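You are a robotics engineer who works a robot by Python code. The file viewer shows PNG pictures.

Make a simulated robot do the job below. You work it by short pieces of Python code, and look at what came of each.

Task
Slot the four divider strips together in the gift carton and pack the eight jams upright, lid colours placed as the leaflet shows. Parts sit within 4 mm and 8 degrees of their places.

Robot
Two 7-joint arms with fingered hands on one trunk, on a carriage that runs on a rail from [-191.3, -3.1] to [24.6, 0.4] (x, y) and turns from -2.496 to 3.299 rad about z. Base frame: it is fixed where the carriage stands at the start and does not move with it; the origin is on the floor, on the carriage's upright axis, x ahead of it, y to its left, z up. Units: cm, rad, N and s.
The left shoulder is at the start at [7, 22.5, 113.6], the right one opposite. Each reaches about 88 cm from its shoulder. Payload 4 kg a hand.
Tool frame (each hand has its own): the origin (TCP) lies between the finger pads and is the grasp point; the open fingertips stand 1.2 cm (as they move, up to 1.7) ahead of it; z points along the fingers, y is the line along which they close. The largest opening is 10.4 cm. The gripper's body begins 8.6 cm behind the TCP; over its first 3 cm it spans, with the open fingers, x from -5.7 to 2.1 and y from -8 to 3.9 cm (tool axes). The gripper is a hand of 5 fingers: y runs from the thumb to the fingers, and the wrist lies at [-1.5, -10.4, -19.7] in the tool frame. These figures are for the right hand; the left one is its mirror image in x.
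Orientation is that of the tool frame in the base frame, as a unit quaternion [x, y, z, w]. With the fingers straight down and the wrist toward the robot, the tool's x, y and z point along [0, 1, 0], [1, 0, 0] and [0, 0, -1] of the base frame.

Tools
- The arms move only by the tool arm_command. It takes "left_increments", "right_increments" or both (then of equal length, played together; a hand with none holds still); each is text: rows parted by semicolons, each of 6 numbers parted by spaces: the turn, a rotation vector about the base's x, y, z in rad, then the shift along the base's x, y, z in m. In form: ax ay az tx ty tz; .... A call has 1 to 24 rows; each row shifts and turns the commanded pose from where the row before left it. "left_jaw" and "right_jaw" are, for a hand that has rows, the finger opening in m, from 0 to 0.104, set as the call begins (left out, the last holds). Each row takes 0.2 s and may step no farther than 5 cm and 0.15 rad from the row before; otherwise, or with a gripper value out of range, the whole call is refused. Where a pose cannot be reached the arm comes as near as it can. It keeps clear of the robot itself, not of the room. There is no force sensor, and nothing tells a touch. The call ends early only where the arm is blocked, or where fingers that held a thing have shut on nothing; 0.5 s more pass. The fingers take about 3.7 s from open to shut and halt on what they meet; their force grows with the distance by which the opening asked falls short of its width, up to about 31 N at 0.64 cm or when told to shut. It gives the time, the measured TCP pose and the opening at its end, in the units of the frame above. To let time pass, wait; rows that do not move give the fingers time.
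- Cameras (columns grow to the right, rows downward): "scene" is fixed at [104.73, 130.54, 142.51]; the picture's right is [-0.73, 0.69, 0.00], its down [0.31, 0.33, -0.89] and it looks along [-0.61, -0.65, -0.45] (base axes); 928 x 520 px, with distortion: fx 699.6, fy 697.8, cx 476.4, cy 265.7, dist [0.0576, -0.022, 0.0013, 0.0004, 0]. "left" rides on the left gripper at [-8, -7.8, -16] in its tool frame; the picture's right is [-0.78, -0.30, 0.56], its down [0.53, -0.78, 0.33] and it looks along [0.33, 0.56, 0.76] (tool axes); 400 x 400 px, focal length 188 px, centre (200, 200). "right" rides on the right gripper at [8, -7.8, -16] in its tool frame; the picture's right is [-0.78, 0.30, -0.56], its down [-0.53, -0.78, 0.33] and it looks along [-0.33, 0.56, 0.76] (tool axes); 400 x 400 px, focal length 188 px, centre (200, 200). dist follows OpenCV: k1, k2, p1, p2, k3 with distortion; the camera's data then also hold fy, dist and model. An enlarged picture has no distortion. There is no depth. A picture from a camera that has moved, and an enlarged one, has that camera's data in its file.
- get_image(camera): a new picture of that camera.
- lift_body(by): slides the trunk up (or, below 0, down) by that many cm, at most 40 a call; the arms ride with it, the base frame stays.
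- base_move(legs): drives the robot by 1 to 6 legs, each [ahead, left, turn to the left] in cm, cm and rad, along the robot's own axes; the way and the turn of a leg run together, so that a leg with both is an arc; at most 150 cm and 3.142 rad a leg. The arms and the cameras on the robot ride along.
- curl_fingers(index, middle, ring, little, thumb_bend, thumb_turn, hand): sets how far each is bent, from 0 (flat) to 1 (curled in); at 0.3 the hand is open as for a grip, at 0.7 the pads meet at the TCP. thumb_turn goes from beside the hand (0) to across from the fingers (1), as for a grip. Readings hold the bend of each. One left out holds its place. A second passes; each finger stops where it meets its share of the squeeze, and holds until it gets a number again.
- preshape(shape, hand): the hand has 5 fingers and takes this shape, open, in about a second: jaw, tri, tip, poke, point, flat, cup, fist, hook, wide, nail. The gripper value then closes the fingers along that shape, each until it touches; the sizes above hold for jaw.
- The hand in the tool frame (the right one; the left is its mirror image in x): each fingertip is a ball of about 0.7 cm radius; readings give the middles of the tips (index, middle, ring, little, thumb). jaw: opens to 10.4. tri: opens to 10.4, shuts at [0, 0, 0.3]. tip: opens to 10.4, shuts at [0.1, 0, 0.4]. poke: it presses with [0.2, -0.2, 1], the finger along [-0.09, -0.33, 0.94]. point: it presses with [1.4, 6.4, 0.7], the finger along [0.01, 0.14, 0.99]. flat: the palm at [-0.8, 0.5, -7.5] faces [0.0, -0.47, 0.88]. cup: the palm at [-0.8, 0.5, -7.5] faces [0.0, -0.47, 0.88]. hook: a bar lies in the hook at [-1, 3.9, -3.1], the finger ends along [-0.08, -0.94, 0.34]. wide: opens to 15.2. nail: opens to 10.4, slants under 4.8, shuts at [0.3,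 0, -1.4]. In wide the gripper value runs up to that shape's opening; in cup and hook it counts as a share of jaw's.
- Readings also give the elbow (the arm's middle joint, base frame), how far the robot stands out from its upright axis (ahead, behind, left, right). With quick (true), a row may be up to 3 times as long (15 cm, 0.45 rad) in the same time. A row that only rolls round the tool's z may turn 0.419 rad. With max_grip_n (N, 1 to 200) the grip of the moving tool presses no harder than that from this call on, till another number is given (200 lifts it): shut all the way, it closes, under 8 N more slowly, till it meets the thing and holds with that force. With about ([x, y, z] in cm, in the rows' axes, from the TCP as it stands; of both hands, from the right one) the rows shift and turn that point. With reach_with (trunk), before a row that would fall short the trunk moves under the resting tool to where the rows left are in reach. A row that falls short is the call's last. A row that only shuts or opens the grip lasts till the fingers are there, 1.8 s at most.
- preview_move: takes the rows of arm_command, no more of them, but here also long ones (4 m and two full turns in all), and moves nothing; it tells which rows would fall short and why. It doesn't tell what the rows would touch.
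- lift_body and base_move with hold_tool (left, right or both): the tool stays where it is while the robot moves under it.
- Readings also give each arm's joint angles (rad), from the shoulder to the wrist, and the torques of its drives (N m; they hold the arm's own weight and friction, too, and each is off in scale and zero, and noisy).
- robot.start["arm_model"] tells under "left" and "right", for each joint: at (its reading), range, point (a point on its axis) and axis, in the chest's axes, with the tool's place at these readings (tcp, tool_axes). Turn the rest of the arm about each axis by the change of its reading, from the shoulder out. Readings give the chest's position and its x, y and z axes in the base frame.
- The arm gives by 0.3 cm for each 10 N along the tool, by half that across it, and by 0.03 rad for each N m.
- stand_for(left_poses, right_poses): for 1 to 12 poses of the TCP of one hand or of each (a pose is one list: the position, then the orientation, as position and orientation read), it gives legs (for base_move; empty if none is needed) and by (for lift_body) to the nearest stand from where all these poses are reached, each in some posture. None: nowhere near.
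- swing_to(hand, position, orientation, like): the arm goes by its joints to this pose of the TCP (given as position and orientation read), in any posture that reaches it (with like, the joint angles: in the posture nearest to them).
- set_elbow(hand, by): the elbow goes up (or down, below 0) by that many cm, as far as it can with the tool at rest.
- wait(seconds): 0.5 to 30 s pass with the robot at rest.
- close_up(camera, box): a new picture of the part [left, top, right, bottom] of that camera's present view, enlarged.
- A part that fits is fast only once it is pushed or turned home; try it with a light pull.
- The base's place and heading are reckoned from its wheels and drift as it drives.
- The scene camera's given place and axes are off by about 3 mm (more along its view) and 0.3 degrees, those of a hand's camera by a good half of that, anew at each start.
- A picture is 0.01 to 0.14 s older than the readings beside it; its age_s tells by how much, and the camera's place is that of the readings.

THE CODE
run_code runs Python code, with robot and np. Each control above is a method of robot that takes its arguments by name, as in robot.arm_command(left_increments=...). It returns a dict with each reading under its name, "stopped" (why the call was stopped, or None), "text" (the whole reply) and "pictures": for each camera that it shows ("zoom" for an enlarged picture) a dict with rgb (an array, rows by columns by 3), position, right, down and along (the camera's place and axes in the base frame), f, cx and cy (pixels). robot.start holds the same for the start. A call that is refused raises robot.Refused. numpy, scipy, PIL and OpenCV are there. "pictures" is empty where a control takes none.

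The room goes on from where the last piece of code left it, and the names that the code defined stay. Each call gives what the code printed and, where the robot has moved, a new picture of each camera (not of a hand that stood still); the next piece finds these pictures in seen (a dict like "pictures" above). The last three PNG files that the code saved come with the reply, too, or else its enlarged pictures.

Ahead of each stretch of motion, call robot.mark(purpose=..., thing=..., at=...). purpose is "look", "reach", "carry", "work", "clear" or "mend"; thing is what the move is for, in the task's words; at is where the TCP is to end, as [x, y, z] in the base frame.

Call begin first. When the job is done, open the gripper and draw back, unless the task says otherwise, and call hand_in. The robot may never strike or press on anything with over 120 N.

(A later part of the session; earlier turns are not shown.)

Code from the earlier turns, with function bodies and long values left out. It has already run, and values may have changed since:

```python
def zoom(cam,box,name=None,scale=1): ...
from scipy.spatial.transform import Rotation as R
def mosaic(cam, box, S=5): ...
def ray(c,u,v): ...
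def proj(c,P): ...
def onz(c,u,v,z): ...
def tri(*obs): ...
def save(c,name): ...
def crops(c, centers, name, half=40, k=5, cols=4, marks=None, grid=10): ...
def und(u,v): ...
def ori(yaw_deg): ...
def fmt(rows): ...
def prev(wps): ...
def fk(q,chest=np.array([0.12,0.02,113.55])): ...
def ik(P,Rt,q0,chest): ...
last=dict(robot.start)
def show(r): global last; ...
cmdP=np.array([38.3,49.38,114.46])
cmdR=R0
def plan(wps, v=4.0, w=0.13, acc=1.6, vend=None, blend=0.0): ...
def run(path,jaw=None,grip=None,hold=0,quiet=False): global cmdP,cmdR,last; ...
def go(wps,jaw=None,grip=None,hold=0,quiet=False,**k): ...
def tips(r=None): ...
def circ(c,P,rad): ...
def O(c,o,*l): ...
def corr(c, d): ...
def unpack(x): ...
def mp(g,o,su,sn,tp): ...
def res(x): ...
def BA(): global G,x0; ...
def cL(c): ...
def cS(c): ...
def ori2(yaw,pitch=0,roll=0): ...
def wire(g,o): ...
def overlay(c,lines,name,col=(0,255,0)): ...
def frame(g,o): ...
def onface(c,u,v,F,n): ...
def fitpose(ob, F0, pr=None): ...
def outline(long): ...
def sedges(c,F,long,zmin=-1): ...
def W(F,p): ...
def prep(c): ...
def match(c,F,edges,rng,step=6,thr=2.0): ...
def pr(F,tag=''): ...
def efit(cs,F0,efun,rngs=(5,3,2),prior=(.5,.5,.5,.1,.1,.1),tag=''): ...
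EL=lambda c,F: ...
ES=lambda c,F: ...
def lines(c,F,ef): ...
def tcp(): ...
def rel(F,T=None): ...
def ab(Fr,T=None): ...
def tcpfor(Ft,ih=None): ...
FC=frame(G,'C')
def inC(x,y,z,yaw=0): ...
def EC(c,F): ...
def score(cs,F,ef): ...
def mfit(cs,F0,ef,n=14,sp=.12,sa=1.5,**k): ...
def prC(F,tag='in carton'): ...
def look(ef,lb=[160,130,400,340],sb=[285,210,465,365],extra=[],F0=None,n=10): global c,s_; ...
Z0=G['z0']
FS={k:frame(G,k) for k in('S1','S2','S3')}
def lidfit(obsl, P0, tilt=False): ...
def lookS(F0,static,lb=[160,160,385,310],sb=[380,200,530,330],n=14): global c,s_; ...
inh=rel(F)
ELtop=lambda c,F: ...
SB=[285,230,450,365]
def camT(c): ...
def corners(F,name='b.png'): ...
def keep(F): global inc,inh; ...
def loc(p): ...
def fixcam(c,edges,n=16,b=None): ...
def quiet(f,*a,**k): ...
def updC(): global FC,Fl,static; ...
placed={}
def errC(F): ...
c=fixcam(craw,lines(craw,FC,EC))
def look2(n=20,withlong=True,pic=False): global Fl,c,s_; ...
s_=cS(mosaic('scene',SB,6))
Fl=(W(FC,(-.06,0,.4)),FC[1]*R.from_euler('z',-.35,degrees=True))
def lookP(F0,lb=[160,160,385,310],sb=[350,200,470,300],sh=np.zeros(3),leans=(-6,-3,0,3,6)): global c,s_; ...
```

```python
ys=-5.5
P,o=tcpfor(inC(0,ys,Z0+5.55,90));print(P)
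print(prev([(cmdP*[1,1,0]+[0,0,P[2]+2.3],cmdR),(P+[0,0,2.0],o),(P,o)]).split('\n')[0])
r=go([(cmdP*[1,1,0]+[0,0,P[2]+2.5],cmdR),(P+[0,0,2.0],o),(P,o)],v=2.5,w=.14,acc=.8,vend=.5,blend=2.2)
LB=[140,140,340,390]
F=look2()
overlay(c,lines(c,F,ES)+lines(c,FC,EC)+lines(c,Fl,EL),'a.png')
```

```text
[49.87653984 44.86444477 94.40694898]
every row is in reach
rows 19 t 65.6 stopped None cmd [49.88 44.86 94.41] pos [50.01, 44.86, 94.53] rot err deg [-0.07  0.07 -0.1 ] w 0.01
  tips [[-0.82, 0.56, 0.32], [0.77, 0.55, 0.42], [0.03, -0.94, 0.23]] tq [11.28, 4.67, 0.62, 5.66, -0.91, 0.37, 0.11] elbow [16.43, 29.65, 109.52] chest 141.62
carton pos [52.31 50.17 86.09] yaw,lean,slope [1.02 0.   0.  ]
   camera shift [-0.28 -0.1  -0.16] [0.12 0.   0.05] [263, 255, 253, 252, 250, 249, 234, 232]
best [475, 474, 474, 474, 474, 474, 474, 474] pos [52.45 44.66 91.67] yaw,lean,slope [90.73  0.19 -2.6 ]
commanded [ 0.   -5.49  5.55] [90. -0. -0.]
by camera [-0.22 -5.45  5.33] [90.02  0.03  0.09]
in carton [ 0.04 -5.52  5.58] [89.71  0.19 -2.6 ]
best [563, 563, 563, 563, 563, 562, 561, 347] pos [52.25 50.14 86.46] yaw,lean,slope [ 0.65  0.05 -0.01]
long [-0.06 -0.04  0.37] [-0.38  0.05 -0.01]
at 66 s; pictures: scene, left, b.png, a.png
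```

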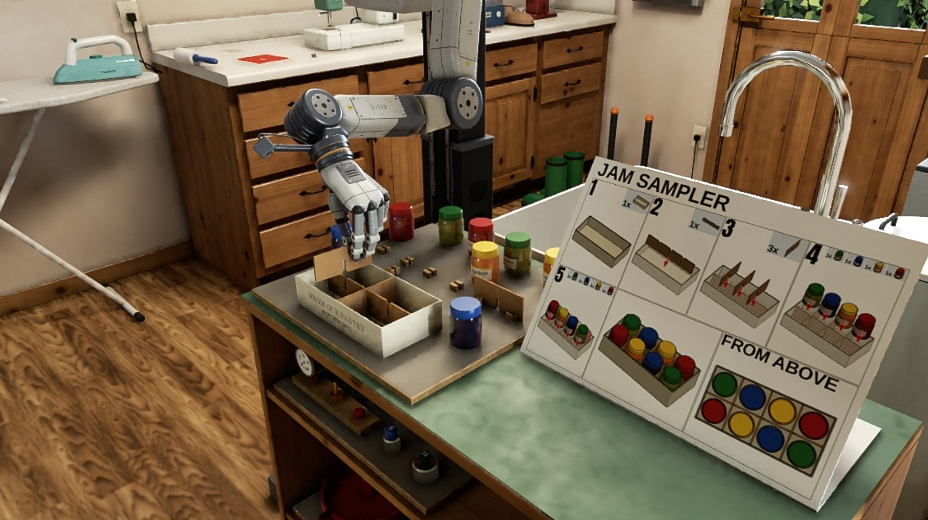

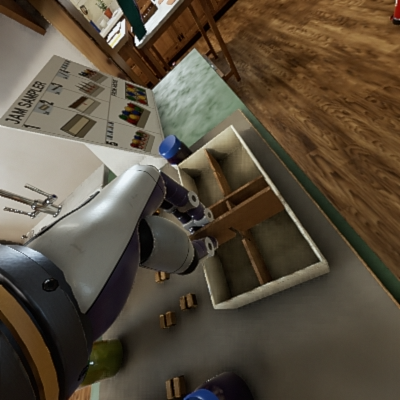

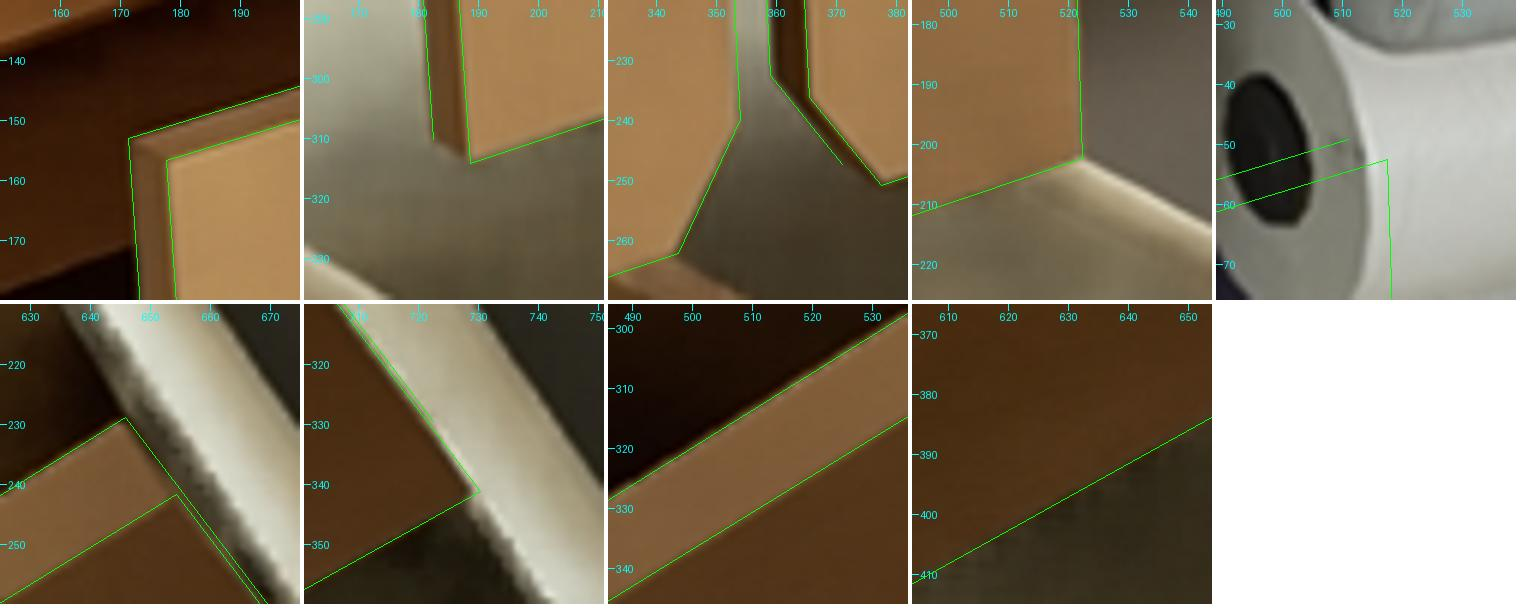

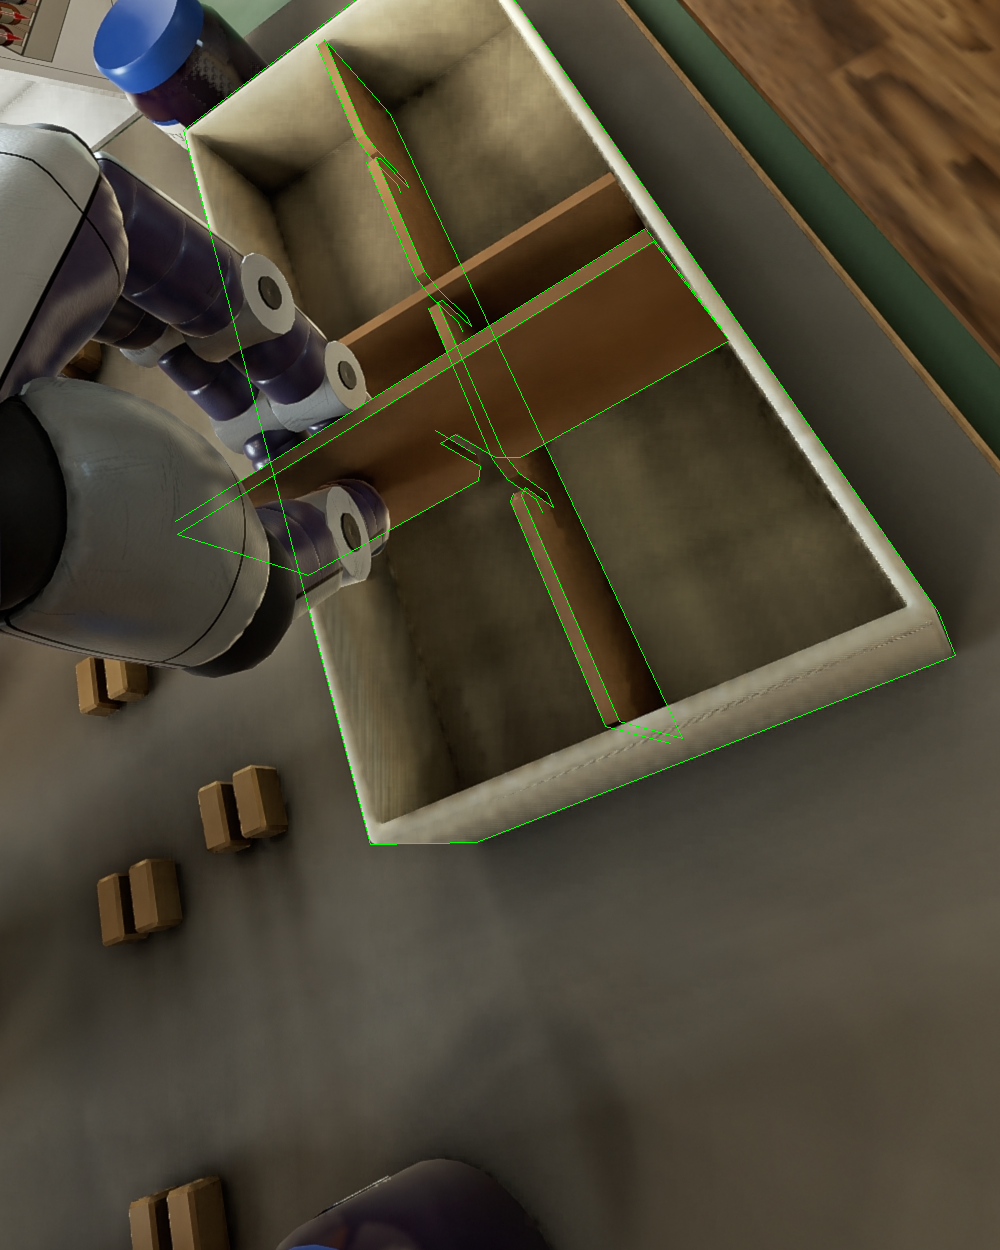

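```python
LB=[150,120,375,345]
def slot(y): return FC[1].inv().apply(W(Fl,(0,y,3))-FC[0])
robot.mark(purpose='work',thing='short divider strip',at=[49.9,44.8,89.3])
sy=slot(ys)[1]
P,o=tcpfor(inC(0,sy,Z0+5.08,90));r=go([(P,o)],v=.3,w=.025,acc=.2)
F=look2(withlong=False);e,a=errC(F)
if abs(e[0])<.1 and abs(e[1]-sy)<.2 and abs(a[0]-90)<4 and abs(a[2])<1.2:
    P,o=tcpfor(inC(e[0]*.4,sy,Z0+4.3,90));r=go([(P+[0,0,.68],o),(P,o)],v=.35,w=.025,acc=.15,vend=.3)
    F=look2(pic=True)
```

```text
rows 4 t 66.7 stopped None cmd [49.96 44.82 94.02] pos [49.98, 44.95, 94.16] rot err deg [0.08 0.09 0.06] w 0.01
  tips [[-0.82, 0.56, 0.32], [0.77, 0.55, 0.42], [0.03, -0.94, 0.23]] tq [11.72, 5.15, 0.14, 5.92, -0.85, 0.29, 0.04] elbow [17.35, 29.49, 109.99] chest 141.62
carton pos [52.31 50.18 86.09] yaw,lean,slope [1.03 0.   0.  ]
   camera shift [-0.25  0.1  -0.27] [0.17 0.01 0.13] [319, 319, 318, 318, 318, 317, 269, 264]
best [487, 486, 486, 486, 486, 486, 485, 485] pos [52.36 44.68 91.18] yaw,lean,slope [91.31  0.    0.13]
commanded [-0.   -5.54  5.08] [90. -0. -0.]
by camera [-0.06 -5.5   5.1 ] [90.13 -0.06  0.06]
in carton [-0.05 -5.49  5.09] [90.28  0.    0.13]
rows 4 t 67.8 stopped None cmd [49.99 44.79 93.23] pos [50.03, 44.79, 93.46] rot err deg [0.08 0.22 0.34] w 0.02
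  tips [[-0.82, 0.56, 0.32], [0.77, 0.55, 0.42], [0.03, -0.94, 0.23]] tq [11.7, 4.33, 0.44, 5.57, -0.96, 0.32, 0.1] elbow [17.29, 29.5, 109.59] chest 141.62
carton pos [52.31 50.17 86.09] yaw,lean,slope [ 1.02  0.   -0.  ]
   camera shift [-0.25 -0.09 -0.11] [0.15 0.02 0.03] [328, 322, 321, 320, 320, 319, 318, 317]
best [458, 458, 458, 458, 458, 458, 458, 458] pos [52.3  44.66 90.34] yaw,lean,slope [92.53  0.02  1.08]
commanded [-0.02 -5.54  4.3 ] [90.01 -0.   -0.  ]
by camera [-0.06 -5.58  4.31] [90.14 -0.01  0.02]
in carton [-0.11 -5.51  4.25] [91.51  0.02  1.08]
best [547, 547, 547, 546, 546, 546, 545, 344] pos [52.23 50.12 86.46] yaw,lean,slope [ 0.66  0.03 -0.07]
long [-0.07 -0.06  0.37] [-0.36  0.03 -0.07]
at 68 s; pictures: scene, left, a.png, b.png
```

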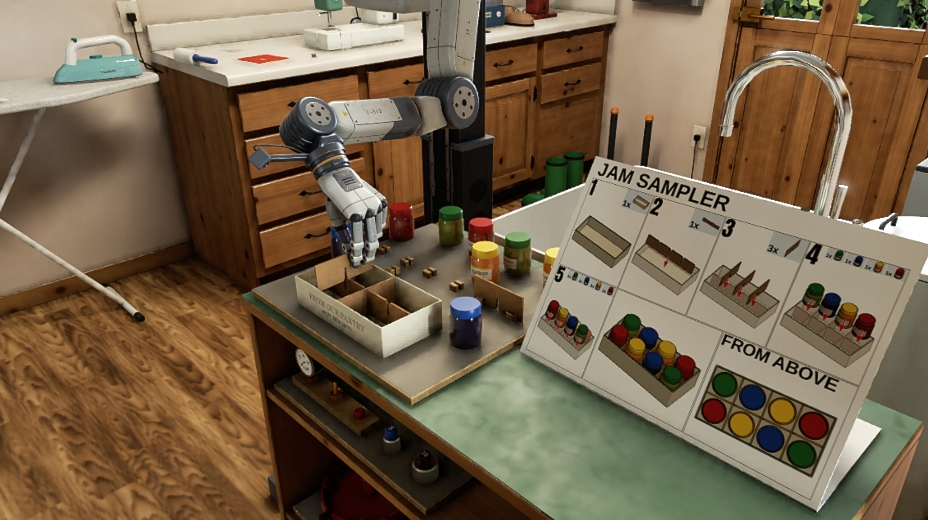

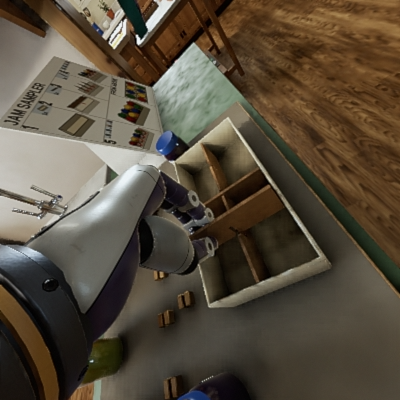

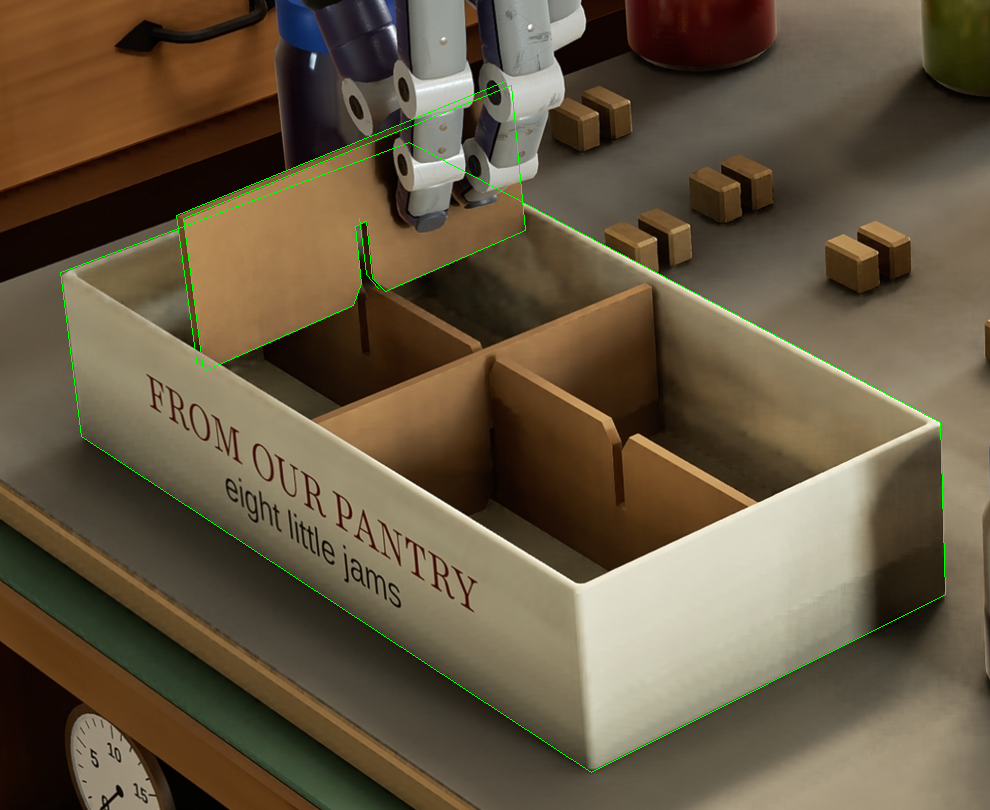

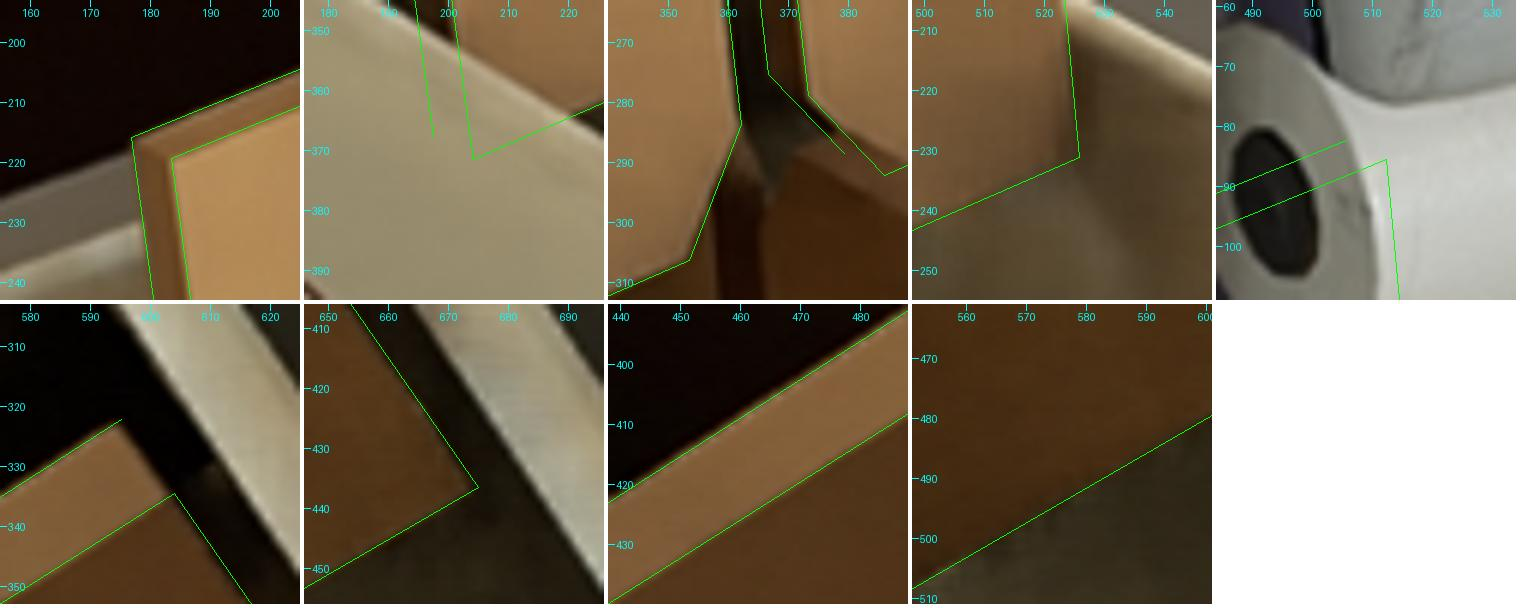

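```python
P,o=tcpfor(inC(-.05,sy,Z0+2.4,90));r=go([(P+[0,0,1.4],o),(P,o)],v=.6,w=.04,acc=.3,vend=.3)
F=look2(withlong=False);e,a=errC(F)
if abs(e[0])<.17 and abs(e[1]-sy)<.17 and abs(a[0]-90)<4 and abs(a[2])<1.5:
    P,o=tcpfor(inC(-.03,sy,Z0+.45,90));r=go([(P+[0,0,1.6],o),(P,o)],v=.5,w=.03,acc=.2,vend=.25)
    F=look2(pic=True)
```

```text
rows 5 t 69.3 stopped None cmd [50.   44.82 91.33] pos [49.99, 44.81, 91.45] rot err deg [ 0.03  0.01 -0.15] w 0.02
  tips [[-0.82, 0.56, 0.32], [0.77, 0.55, 0.42], [0.03, -0.94, 0.23]] tq [12.15, 4.26, 0.38, 5.6, -1.0, 0.32, 0.09] elbow [16.51, 29.44, 109.76] chest 141.62
carton pos [52.31 50.18 86.09] yaw,lean,slope [ 1.01  0.   -0.  ]
   camera shift [-0.29 -0.09 -0.18] [ 0.08 -0.    0.01] [316, 310, 309, 308, 308, 278, 278, 278]
best [396, 395, 395, 395, 393, 392, 390, 388] pos [52.37 44.69 88.49] yaw,lean,slope [91.01 -0.09  0.13]
commanded [-0.05 -5.54  2.4 ] [90.01  0.   -0.  ]
by camera [-0.04 -5.51  2.4 ] [89.68  0.08 -0.11]
in carton [-0.03 -5.49  2.4 ] [90.   -0.09  0.13]
rows 6 t 70.7 stopped None cmd [49.99 44.79 89.38] pos [49.88, 44.79, 89.61] rot err deg [ 0.11  0.14 -0.15] w 0.01
  tips [[-0.82, 0.56, 0.32], [0.77, 0.55, 0.42], [0.03, -0.94, 0.23]] tq [11.7, 4.86, 0.89, 5.38, -0.92, 0.28, 0.09] elbow [16.7, 30.15, 109.84] chest 141.59
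carton pos [52.31 50.18 86.09] yaw,lean,slope [1.02 0.   0.  ]
   camera shift [-0.21 -0.03 -0.04] [ 0.15 -0.01  0.04] [308, 308, 307, 305, 304, 304, 304, 302]
best [337, 336, 336, 336, 336, 335, 334, 333] pos [52.46 44.63 86.57] yaw,lean,slope [90.93 -0.08  0.04]
commanded [-0.03 -5.54  0.45] [89.99  0.    0.  ]
by camera [-0.02 -5.57  0.5 ] [89.97 -0.08  0.2 ]
in carton [ 0.05 -5.55  0.48] [89.91 -0.08  0.04]
best [612, 612, 612, 612, 611, 611, 611, 260] pos [52.27 50.1  86.46] yaw,lean,slope [0.71 0.06 0.02]
long [-0.04 -0.08  0.37] [-0.31  0.06  0.02]
at 71 s; pictures: scene, left, a.png, b.png
```

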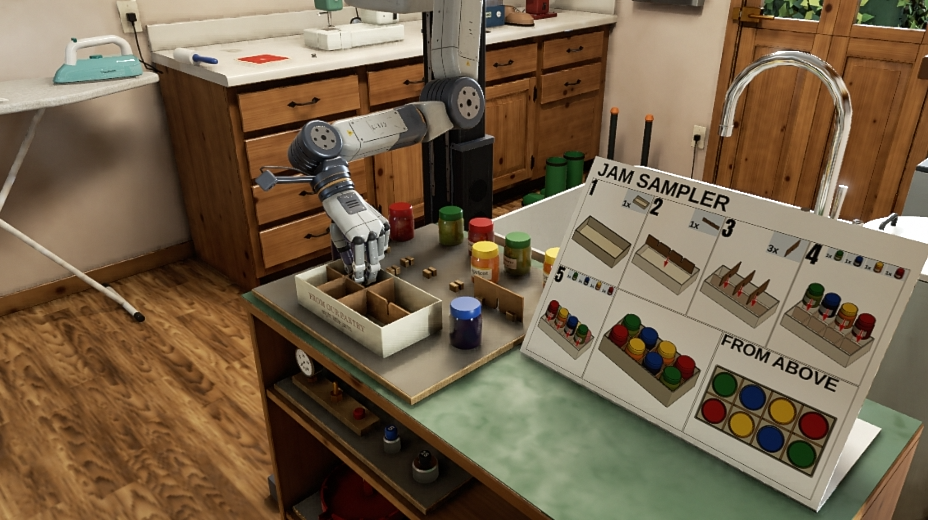

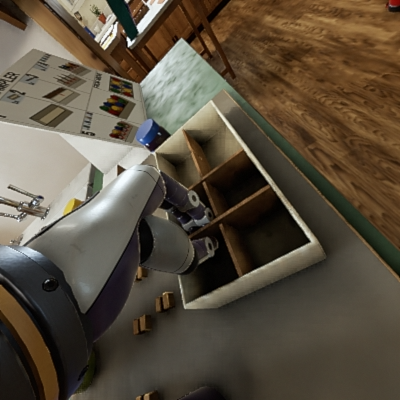

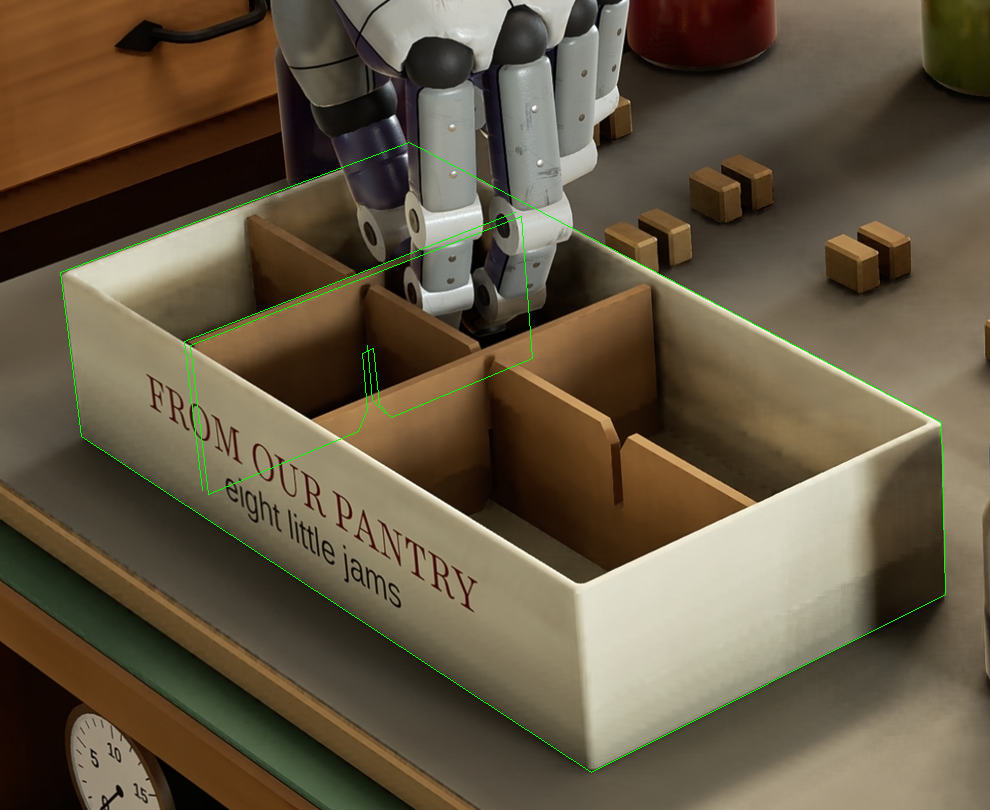

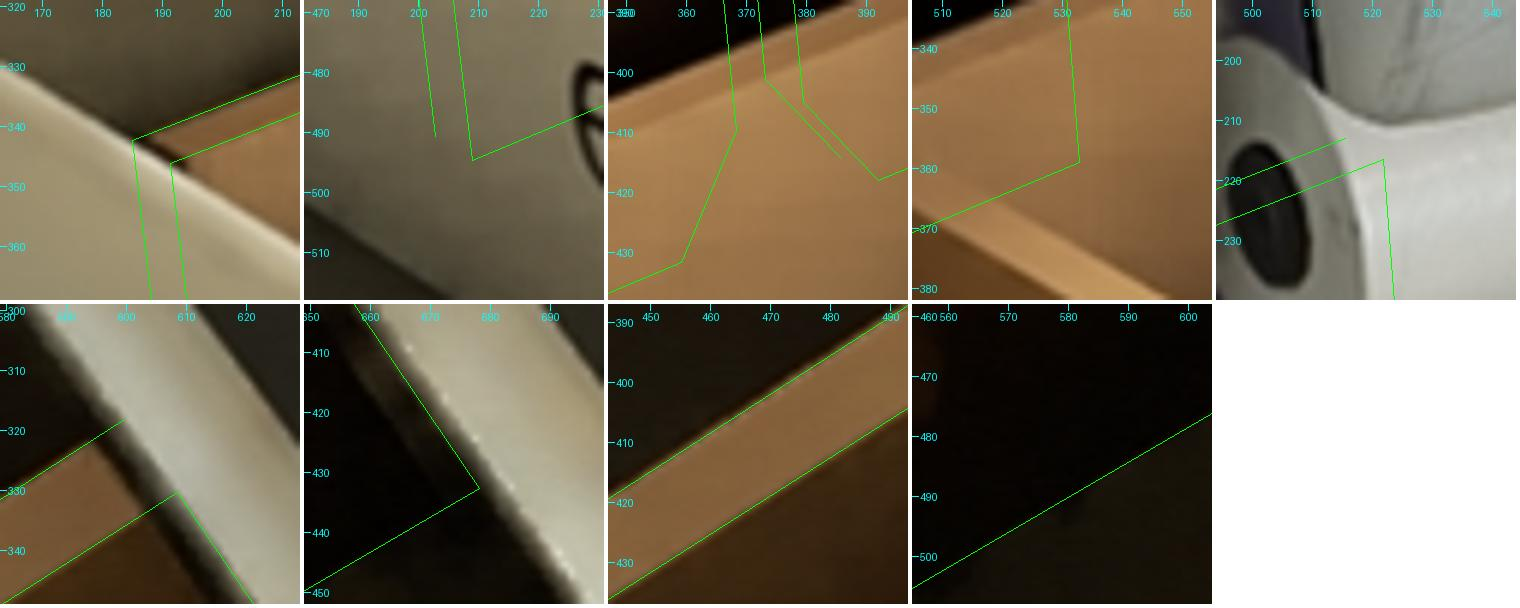

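```python
r=go([(cmdP+[0,0,-.18],cmdR)],v=.2,acc=.4)
placed['S1']=inC(-.03,-5.55,Z0+.4,90)
robot.mark(purpose='clear',thing='short divider strip',at=[50,44.8,94])
r=run([],jaw=1.6,hold=1)
og=ori2(2.0,-4.5)
goff=-2.55
P=W(FS['S3'],(.2,goff,0))*[1,1,0]+[0,0,89.0]
robot.mark(purpose='reach',thing='short divider strip',at=P.round(1).tolist())
r=go([(cmdP*[1,1,0]+[0,0,95.0],cmdR),(P+[0,0,5.5],og),(P,og)],v=2.6,w=.14,acc=.7,vend=.6,blend=2.2)
cpre=cL(mosaic('left',[160,100,385,310],5));cpre0=cpre;cpre=fixcam(cpre,lines(cpre,FC,EC)+lines(cpre,FS['S3'],ES));overlay(cpre,lines(cpre,FS['S3'],ES)+lines(cpre,FC,EC),'a.png')
sh=cpre['position']-cpre0['position']
print('grip point',rel((W(FS['S3'],(0,goff,2.55)),F[1]),(np.array(last['left_position'])+sh,cmdR))[0].round(2))
```

```text
rows 1 t 71.1 stopped None cmd [49.99 44.79 89.2 ] pos [50.08, 44.86, 89.47] rot err deg [ 0.11  0.14 -0.15] w 0.01
  tips [[-0.82, 0.56, 0.32], [0.77, 0.55, 0.42], [0.03, -0.94, 0.23]] tq [11.48, 4.0, 0.51, 5.03, -0.86, 0.29, 0.1] elbow [16.7, 30.15, 109.84] chest 141.59
rows 1 t 72.4 stopped None cmd [49.99 44.79 89.2 ] pos [49.93, 44.87, 89.36] rot err deg [ 0.11  0.26 -0.15] w 1.87
  tips [[-0.92, 1.53, 0.46], [0.74, 1.55, 0.37], [-0.04, -1.61, 0.25]] tq [11.74, 4.9, 0.52, 5.73, -0.94, 0.19, 0.06] elbow [16.7, 30.15, 109.84] chest 141.59
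rows 20 t 77.2 stopped None cmd [36.65 60.39 89.  ] pos [36.72, 60.54, 89.11] rot err deg [-0.15 -0.12 -0.14] w 1.87
  tips [[-0.92, 1.53, 0.46], [0.74, 1.55, 0.37], [-0.04, -1.61, 0.25]] tq [2.8, 13.07, 5.68, 1.82, 0.17, 0.72, 0.05] elbow [-0.41, 50.71, 124.4] chest 141.58
   camera shift [-0.02 -0.03 -0.  ] [ 0.02 -0.01  0.07] [292, 291, 291, 290, 290, 289, 288, 287]
grip point [-0.11 -0.29  0.45]
at 77 s; pictures: scene, left, a.png
```

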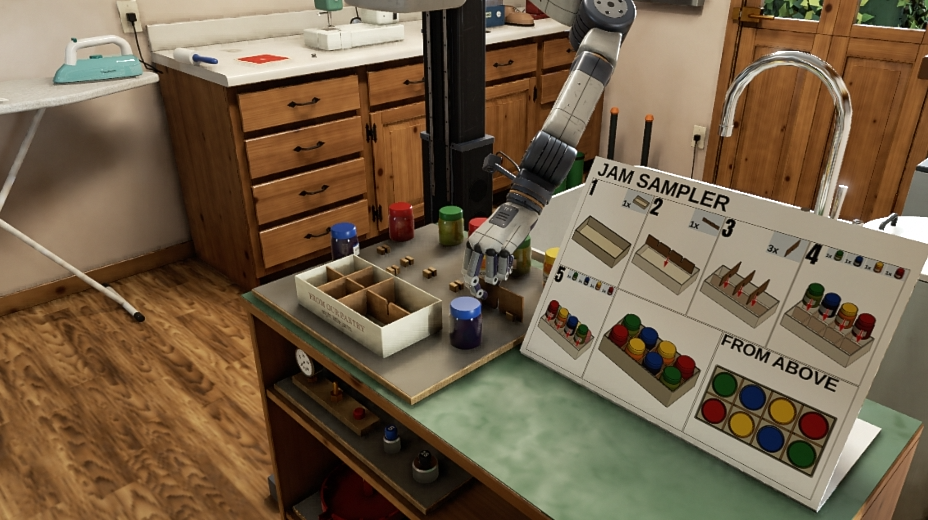

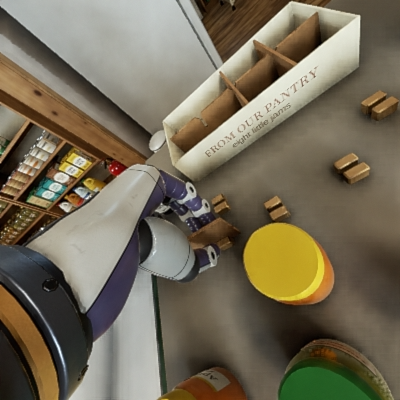

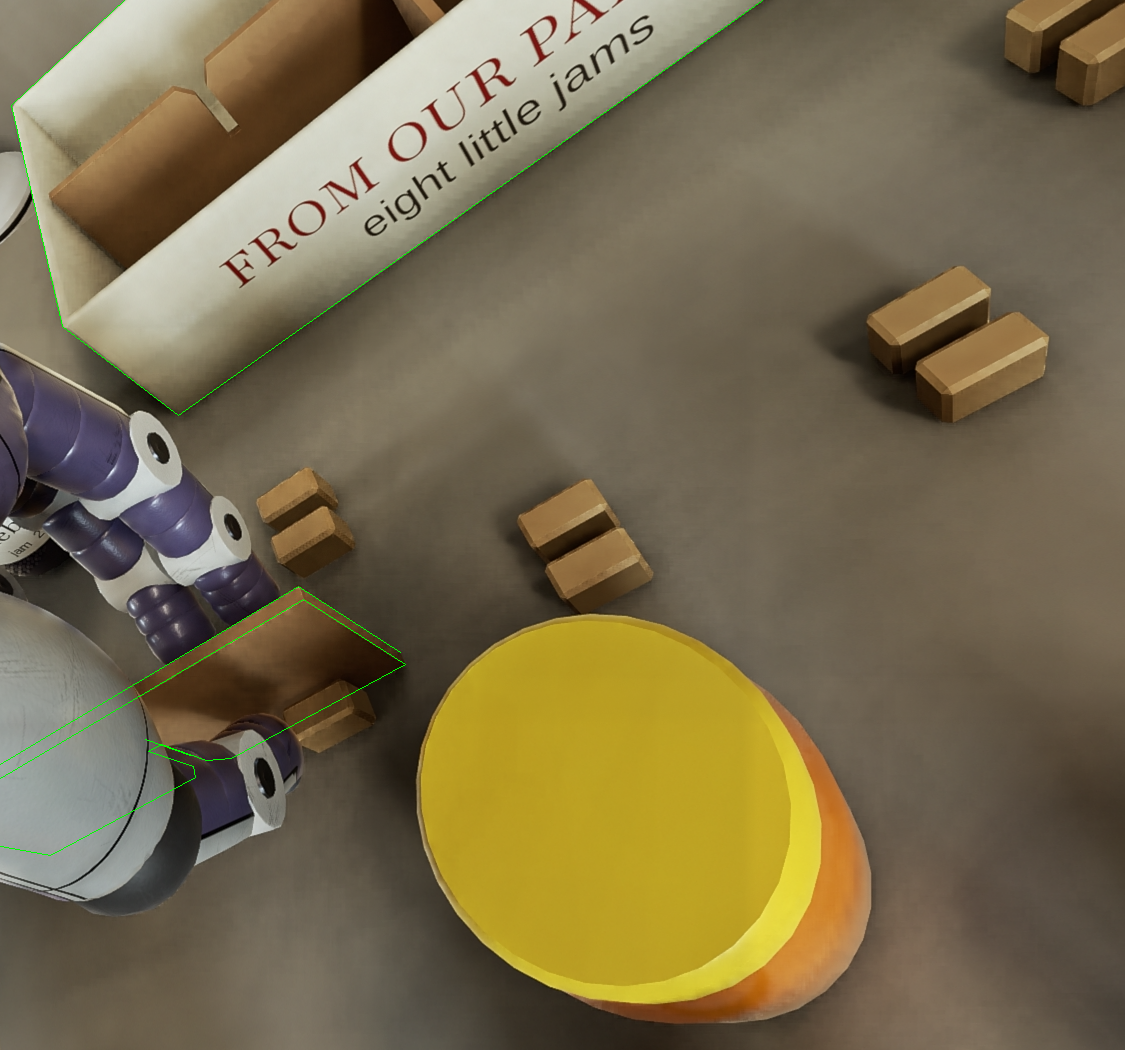

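```python
mJ=cL(mosaic('left',[150,200,400,400],5));mJ['position']=mJ['position']+sh
r=run([],jaw=0,grip=9,hold=1)
F=lookP(FS['S3'],sb=[440,240,560,330],sh=sh)
```

```text
rows 1 t 78.9 stopped None cmd [36.65 60.39 89.  ] pos [36.74, 60.54, 89.13] rot err deg [-0.16 -0.13 -0.06] w 0.12
  tips [[-0.93, 0.37, 0.37], [0.92, 0.47, 0.31], [0.04, -0.88, 0.18]] tq [2.82, 12.91, 5.38, 1.68, 0.09, 0.67, 0.06] elbow [-0.41, 50.71, 124.4] chest 141.58
[281, 278, 233, 218, 146] pos [36.42 63.03 86.18] yaw,lean,slope [ 0.33 -1.02  0.95]
was pos [36.41 62.94 86.09] yaw,lean,slope [0.98 0.   0.  ]
at 79 s; pictures: scene, left, a.png
```

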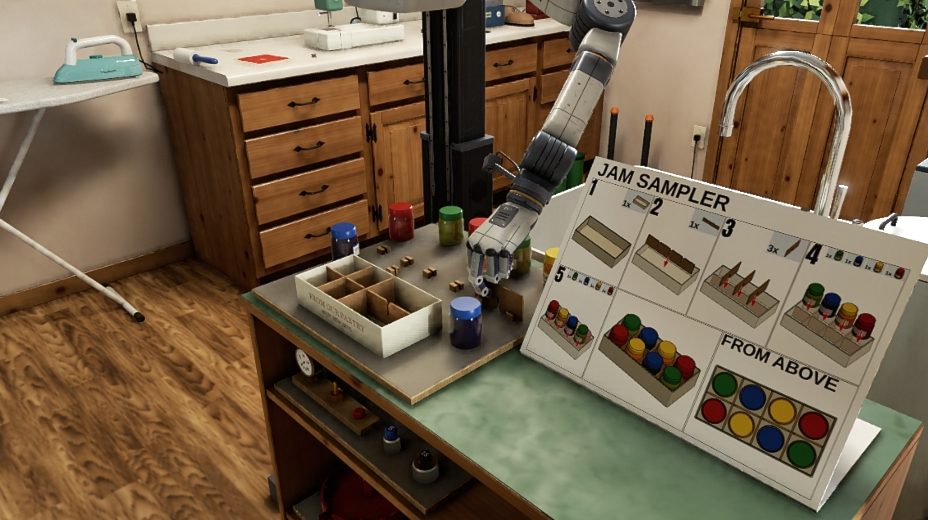

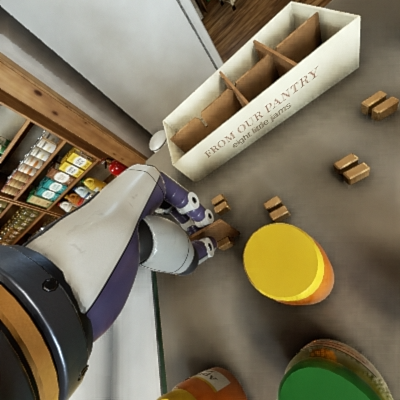

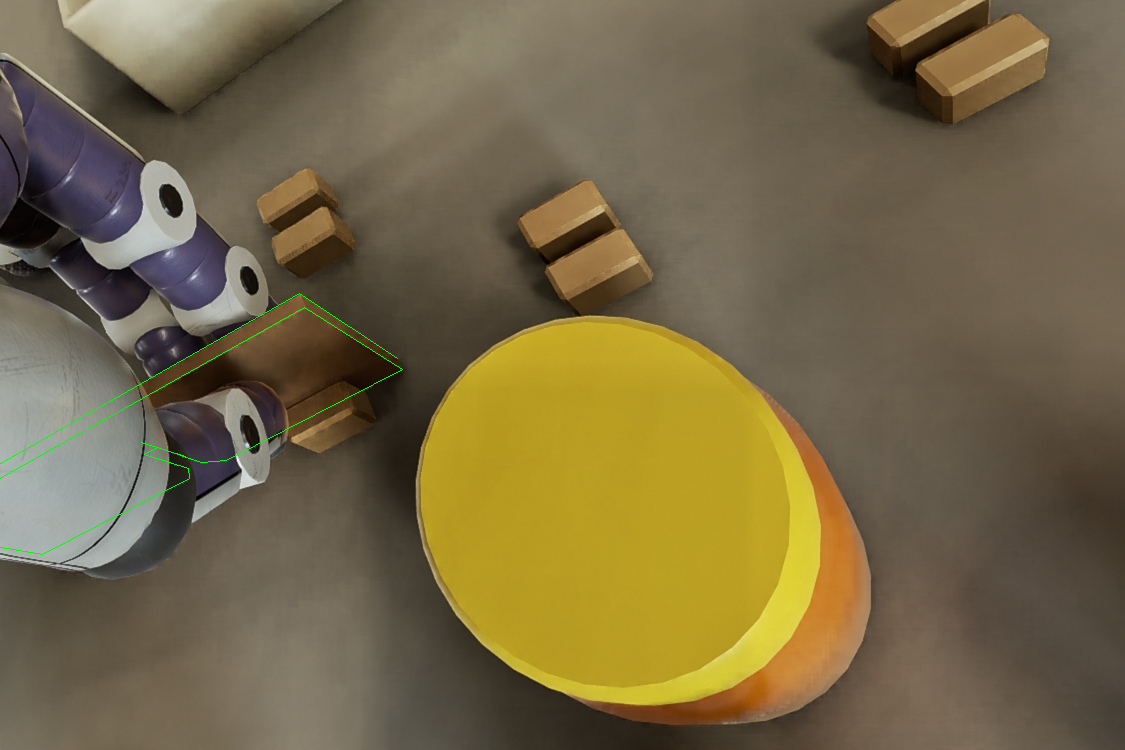

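```python
robot.mark(purpose='carry',thing='short divider strip',at=[54.8,55.8,89.4])
r=go([(cmdP+[.04,0,.5],cmdR),(cmdP+[.04,0,1.8],cmdR)],v=.7,acc=.3,vend=.5)
Fe=ab(inh);F=lookP(Fe,sb=[440,240,560,330],leans=(-3,0,3))
if np.linalg.norm(F[0]-Fe[0])<.35 and score([c,s_],F,ES)>230:
    ys=5.5;sy=slot(ys)[1]
    P,o=tcpfor(inC(0,sy,Z0+5.6,90));print(P)
    r=go([(cmdP*[1,1,0]+[0,0,P[2]+1.8],cmdR),(P+[0,0,1.5],o),(P,o)],v=2.5,w=.14,acc=.8,vend=.5,blend=2.2)
    LB=[120,160,345,400]
    F=look2()
    overlay(c,lines(c,F,ES)+lines(c,FC,EC)+lines(c,Fl,EL),'a.png')
```

```text
rows 5 t 80.4 stopped None cmd [36.69 60.39 90.8 ] pos [36.71, 60.53, 91.14] rot err deg [-0.16 -0.13 -0.06] w 0.13
  tips [[-0.93, 0.37, 0.37], [0.87, 0.6, 0.3], [0.04, -0.88, 0.18]] tq [2.0, 13.18, 6.06, 1.99, 0.05, 0.8, 0.08] elbow [-1.1, 51.92, 126.08] chest 141.58
[282, 224, 188] pos [36.49 62.97 88.08] yaw,lean,slope [-0.59  0.37 -1.05]
was pos [36.46 63.03 87.98] yaw,lean,slope [ 0.33 -1.02  0.95]
[54.83316893 55.85654136 94.36582991]
rows 19 t 84.6 stopped None cmd [54.83 55.86 94.37] pos [54.98, 55.96, 94.64] rot err deg [ 0.17 -0.15 -0.02] w 0.09
  tips [[-0.81, 0.41, 0.43], [0.91, 0.53, 0.31], [0.04, -0.88, 0.18]] tq [14.74, 7.53, 1.04, 5.58, -0.93, 0.23, 0.07] elbow [23.31, 36.44, 115.1] chest 141.62
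carton pos [52.31 50.18 86.09] yaw,lean,slope [1.02 0.   0.  ]
   camera shift [-0.03  0.06 -0.03] [ 0.   -0.01  0.  ] [343, 343, 343, 343, 343, 343, 343, 343]
best [352, 351, 349, 349, 346, 346, 244, 244] pos [52.06 55.67 91.73] yaw,lean,slope [91.91 -0.54  2.5 ]
commanded [-0.    5.42  5.6 ] [90.01  0.    0.  ]
by camera [0.06 5.62 5.34] [90.1  -0.18 -0.07]
in carton [-0.15  5.49  5.64] [90.9  -0.54  2.5 ]
best [574, 574, 572, 571, 563, 557, 556, 410] pos [52.3  50.17 86.5 ] yaw,lean,slope [ 0.69  0.25 -0.01]
long [-0.01 -0.01  0.42] [-0.33  0.25 -0.01]
at 85 s; pictures: scene, left, b.png, a.png
```

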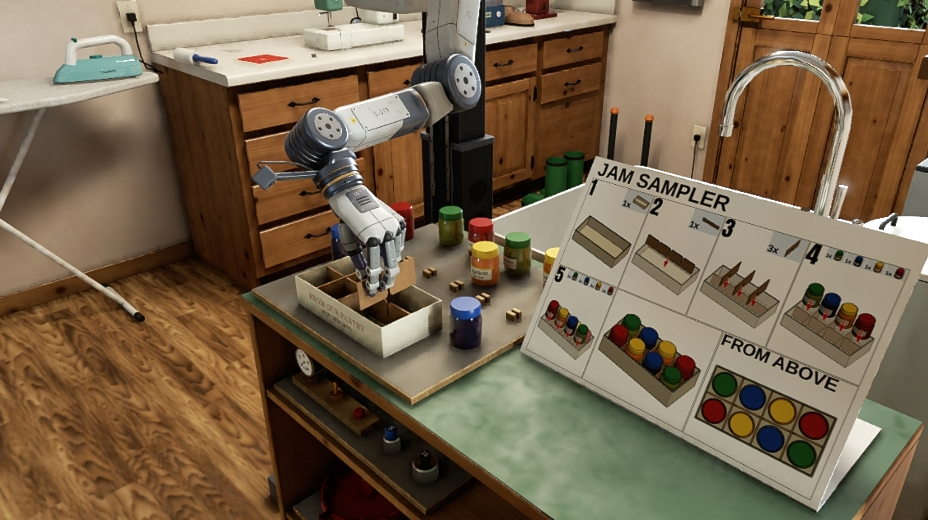

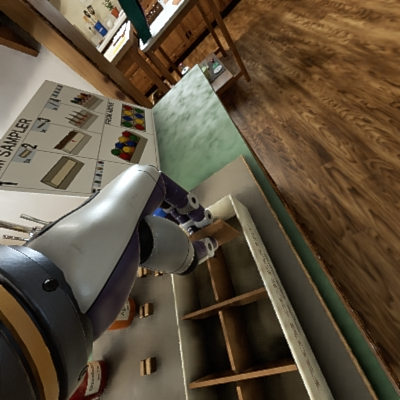

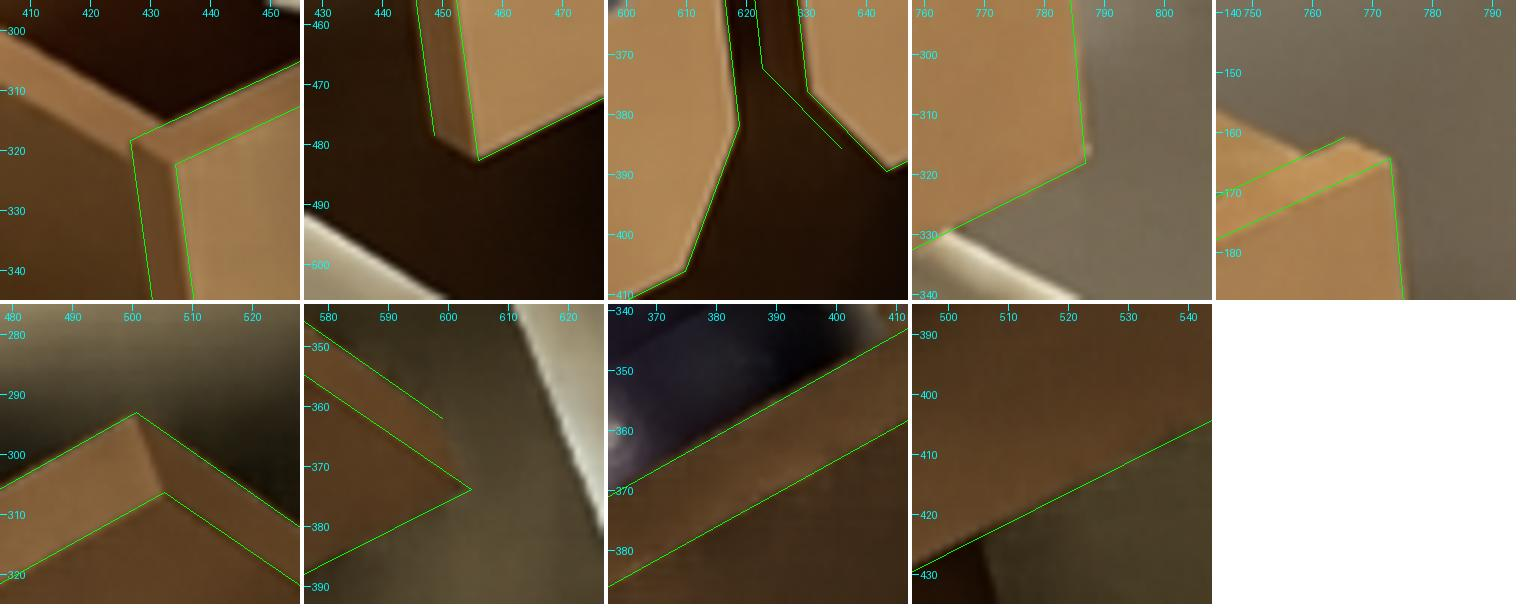

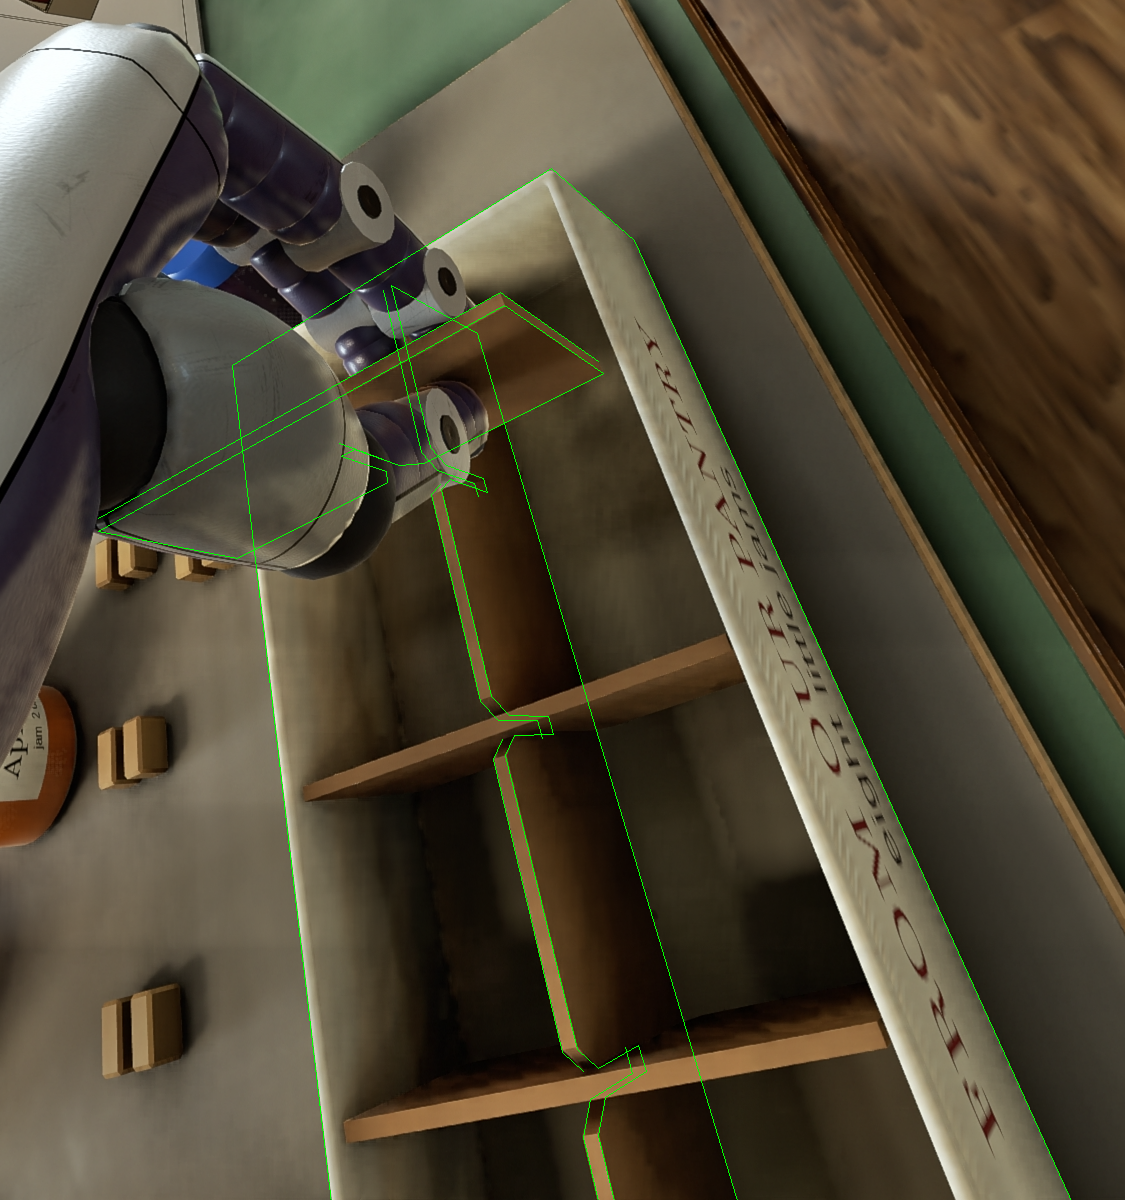

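```python
Fl=(W(FC,(-.05,-.06,.38)),FC[1]*R.from_euler('z',-.33,degrees=True))
def look2(n=20,withlong=False,pic=False):
    global c,s_,Fl
    c=cL(mosaic('left',LB,5));s_=cS(mosaic('scene',SB,6));updC()
    c=fixcam(c,lines(c,FC,EC)+lines(c,Fl,ELtop),n=12)
    F0=ab(inc,camT(c));g=W(F0,(0,goff,2.85));cand=[]
    for dy in np.arange(-12,12.1,1.5):
        for ds in (-2,0,2):
            Rr=F0[1]*R.from_euler('ZX',[dy,ds],degrees=True);Fi=(g-Rr.apply((0,goff,2.85)),Rr)
            try:
                Fi=quiet(efit,[c,s_],Fi,ES,rngs=(7,3));cand.append((score([c,s_],Fi,ES),Fi))
            except Exception: pass
    cand.sort(key=lambda a:-a[0])
    F=mfit([c,s_],cand[0][1],ES,n=n,sp=.07,sa=1.2);prC(ab(inh),'commanded');prC(F0,'by camera');prC(F)
    if withlong: prC(mfit([c,s_],Fl,EL,n=10,sp=.07,sa=1),'long')
    if pic: overlay(s_,lines(s_,F,ES)+lines(s_,FC,EC),'a.png')
    corners(F);keep(F);return F
F=look2()
robot.mark(purpose='work',thing='short divider strip',at=[54.9,55.8,89.2])
sy=slot(ys)[1];print(slot(ys))
P,o=tcpfor(inC(-.04,sy,Z0+5.08,90));r=go([(P,o)],v=.3,w=.025,acc=.2)
F=look2();e,a=errC(F)
if abs(e[0])<.1 and abs(e[1]-sy)<.2 and abs(a[0]-90)<4 and abs(a[2])<1.2:
    P,o=tcpfor(inC(e[0]*.4,sy,Z0+4.3,90));r=go([(P+[0,0,.68],o),(P,o)],v=.35,w=.025,acc=.15,vend=.3)
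    F=look2(pic=True)
```

```text
carton pos [52.31 50.18 86.09] yaw,lean,slope [1.02 0.   0.  ]
   camera shift [-0.14 -0.01  0.05] [ 0.04 -0.31  0.  ] [562, 558, 555, 555, 554, 553, 551, 546]
best [331, 329, 328, 328, 328, 328, 328, 327] pos [52.03 55.66 91.74] yaw,lean,slope [91.54 -0.49  2.72]
commanded [-0.15  5.49  5.64] [90.89 -0.54  2.5 ]
by camera [-0.17  5.43  5.67] [90.89 -0.57  2.19]
in carton [-0.18  5.48  5.65] [90.51 -0.49  2.72]
[-0.01832245  5.43990877  3.38      ]
rows 4 t 85.9 stopped None cmd [54.85 55.81 93.93] pos [54.83, 55.95, 94.18] rot err deg [0.2  0.3  0.07] w 0.09
  tips [[-0.81, 0.41, 0.43], [0.91, 0.53, 0.31], [0.04, -0.88, 0.18]] tq [14.82, 7.41, 1.15, 5.63, -0.96, 0.22, 0.05] elbow [22.15, 36.35, 114.52] chest 141.62
carton pos [52.31 50.18 86.09] yaw,lean,slope [1.02 0.   0.  ]
   camera shift [-0.34  0.13 -0.09] [ 0.04 -0.31  0.01] [538, 537, 537, 537, 536, 535, 496, 495]
best [344, 343, 342, 341, 341, 341, 340, 340] pos [52.16 55.6  91.12] yaw,lean,slope [91.28  0.    0.11]
commanded [-0.04  5.44  5.08] [90.01  0.    0.  ]
by camera [-0.04  5.43  5.05] [90.02  0.02  0.38]
in carton [-0.05  5.42  5.03] [90.27  0.    0.11]
rows 4 t 87.0 stopped None cmd [54.87 55.82 93.21] pos [54.85, 55.81, 93.47] rot err deg [-0.13 -0.17  0.2 ] w 0.18
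  tips [[-0.81, 0.41, 0.43], [0.91, 0.53, 0.31], [0.09, -0.96, 0.2]] tq [14.74, 7.54, 1.18, 5.42, -0.95, 0.29, 0.1] elbow [22.19, 36.13, 114.41] chest 141.62
carton pos [52.31 50.18 86.09] yaw,lean,slope [1.02 0.   0.  ]
   camera shift [-0.35  0.1  -0.02] [ 0.02 -0.25  0.04] [556, 541, 539, 537, 537, 536, 490, 424]
best [329, 328, 328, 326, 325, 323, 323, 322] pos [52.2  55.6  90.33] yaw,lean,slope [89.66  0.96 -0.62]
commanded [-0.02  5.44  4.3 ] [89.99  0.    0.  ]
by camera [-0.01  5.4   4.23] [90.26  0.4  -0.29]
in carton [-0.01  5.42  4.24] [88.64  0.96 -0.62]
at 87 s; pictures: scene, left, a.png, b.png
```

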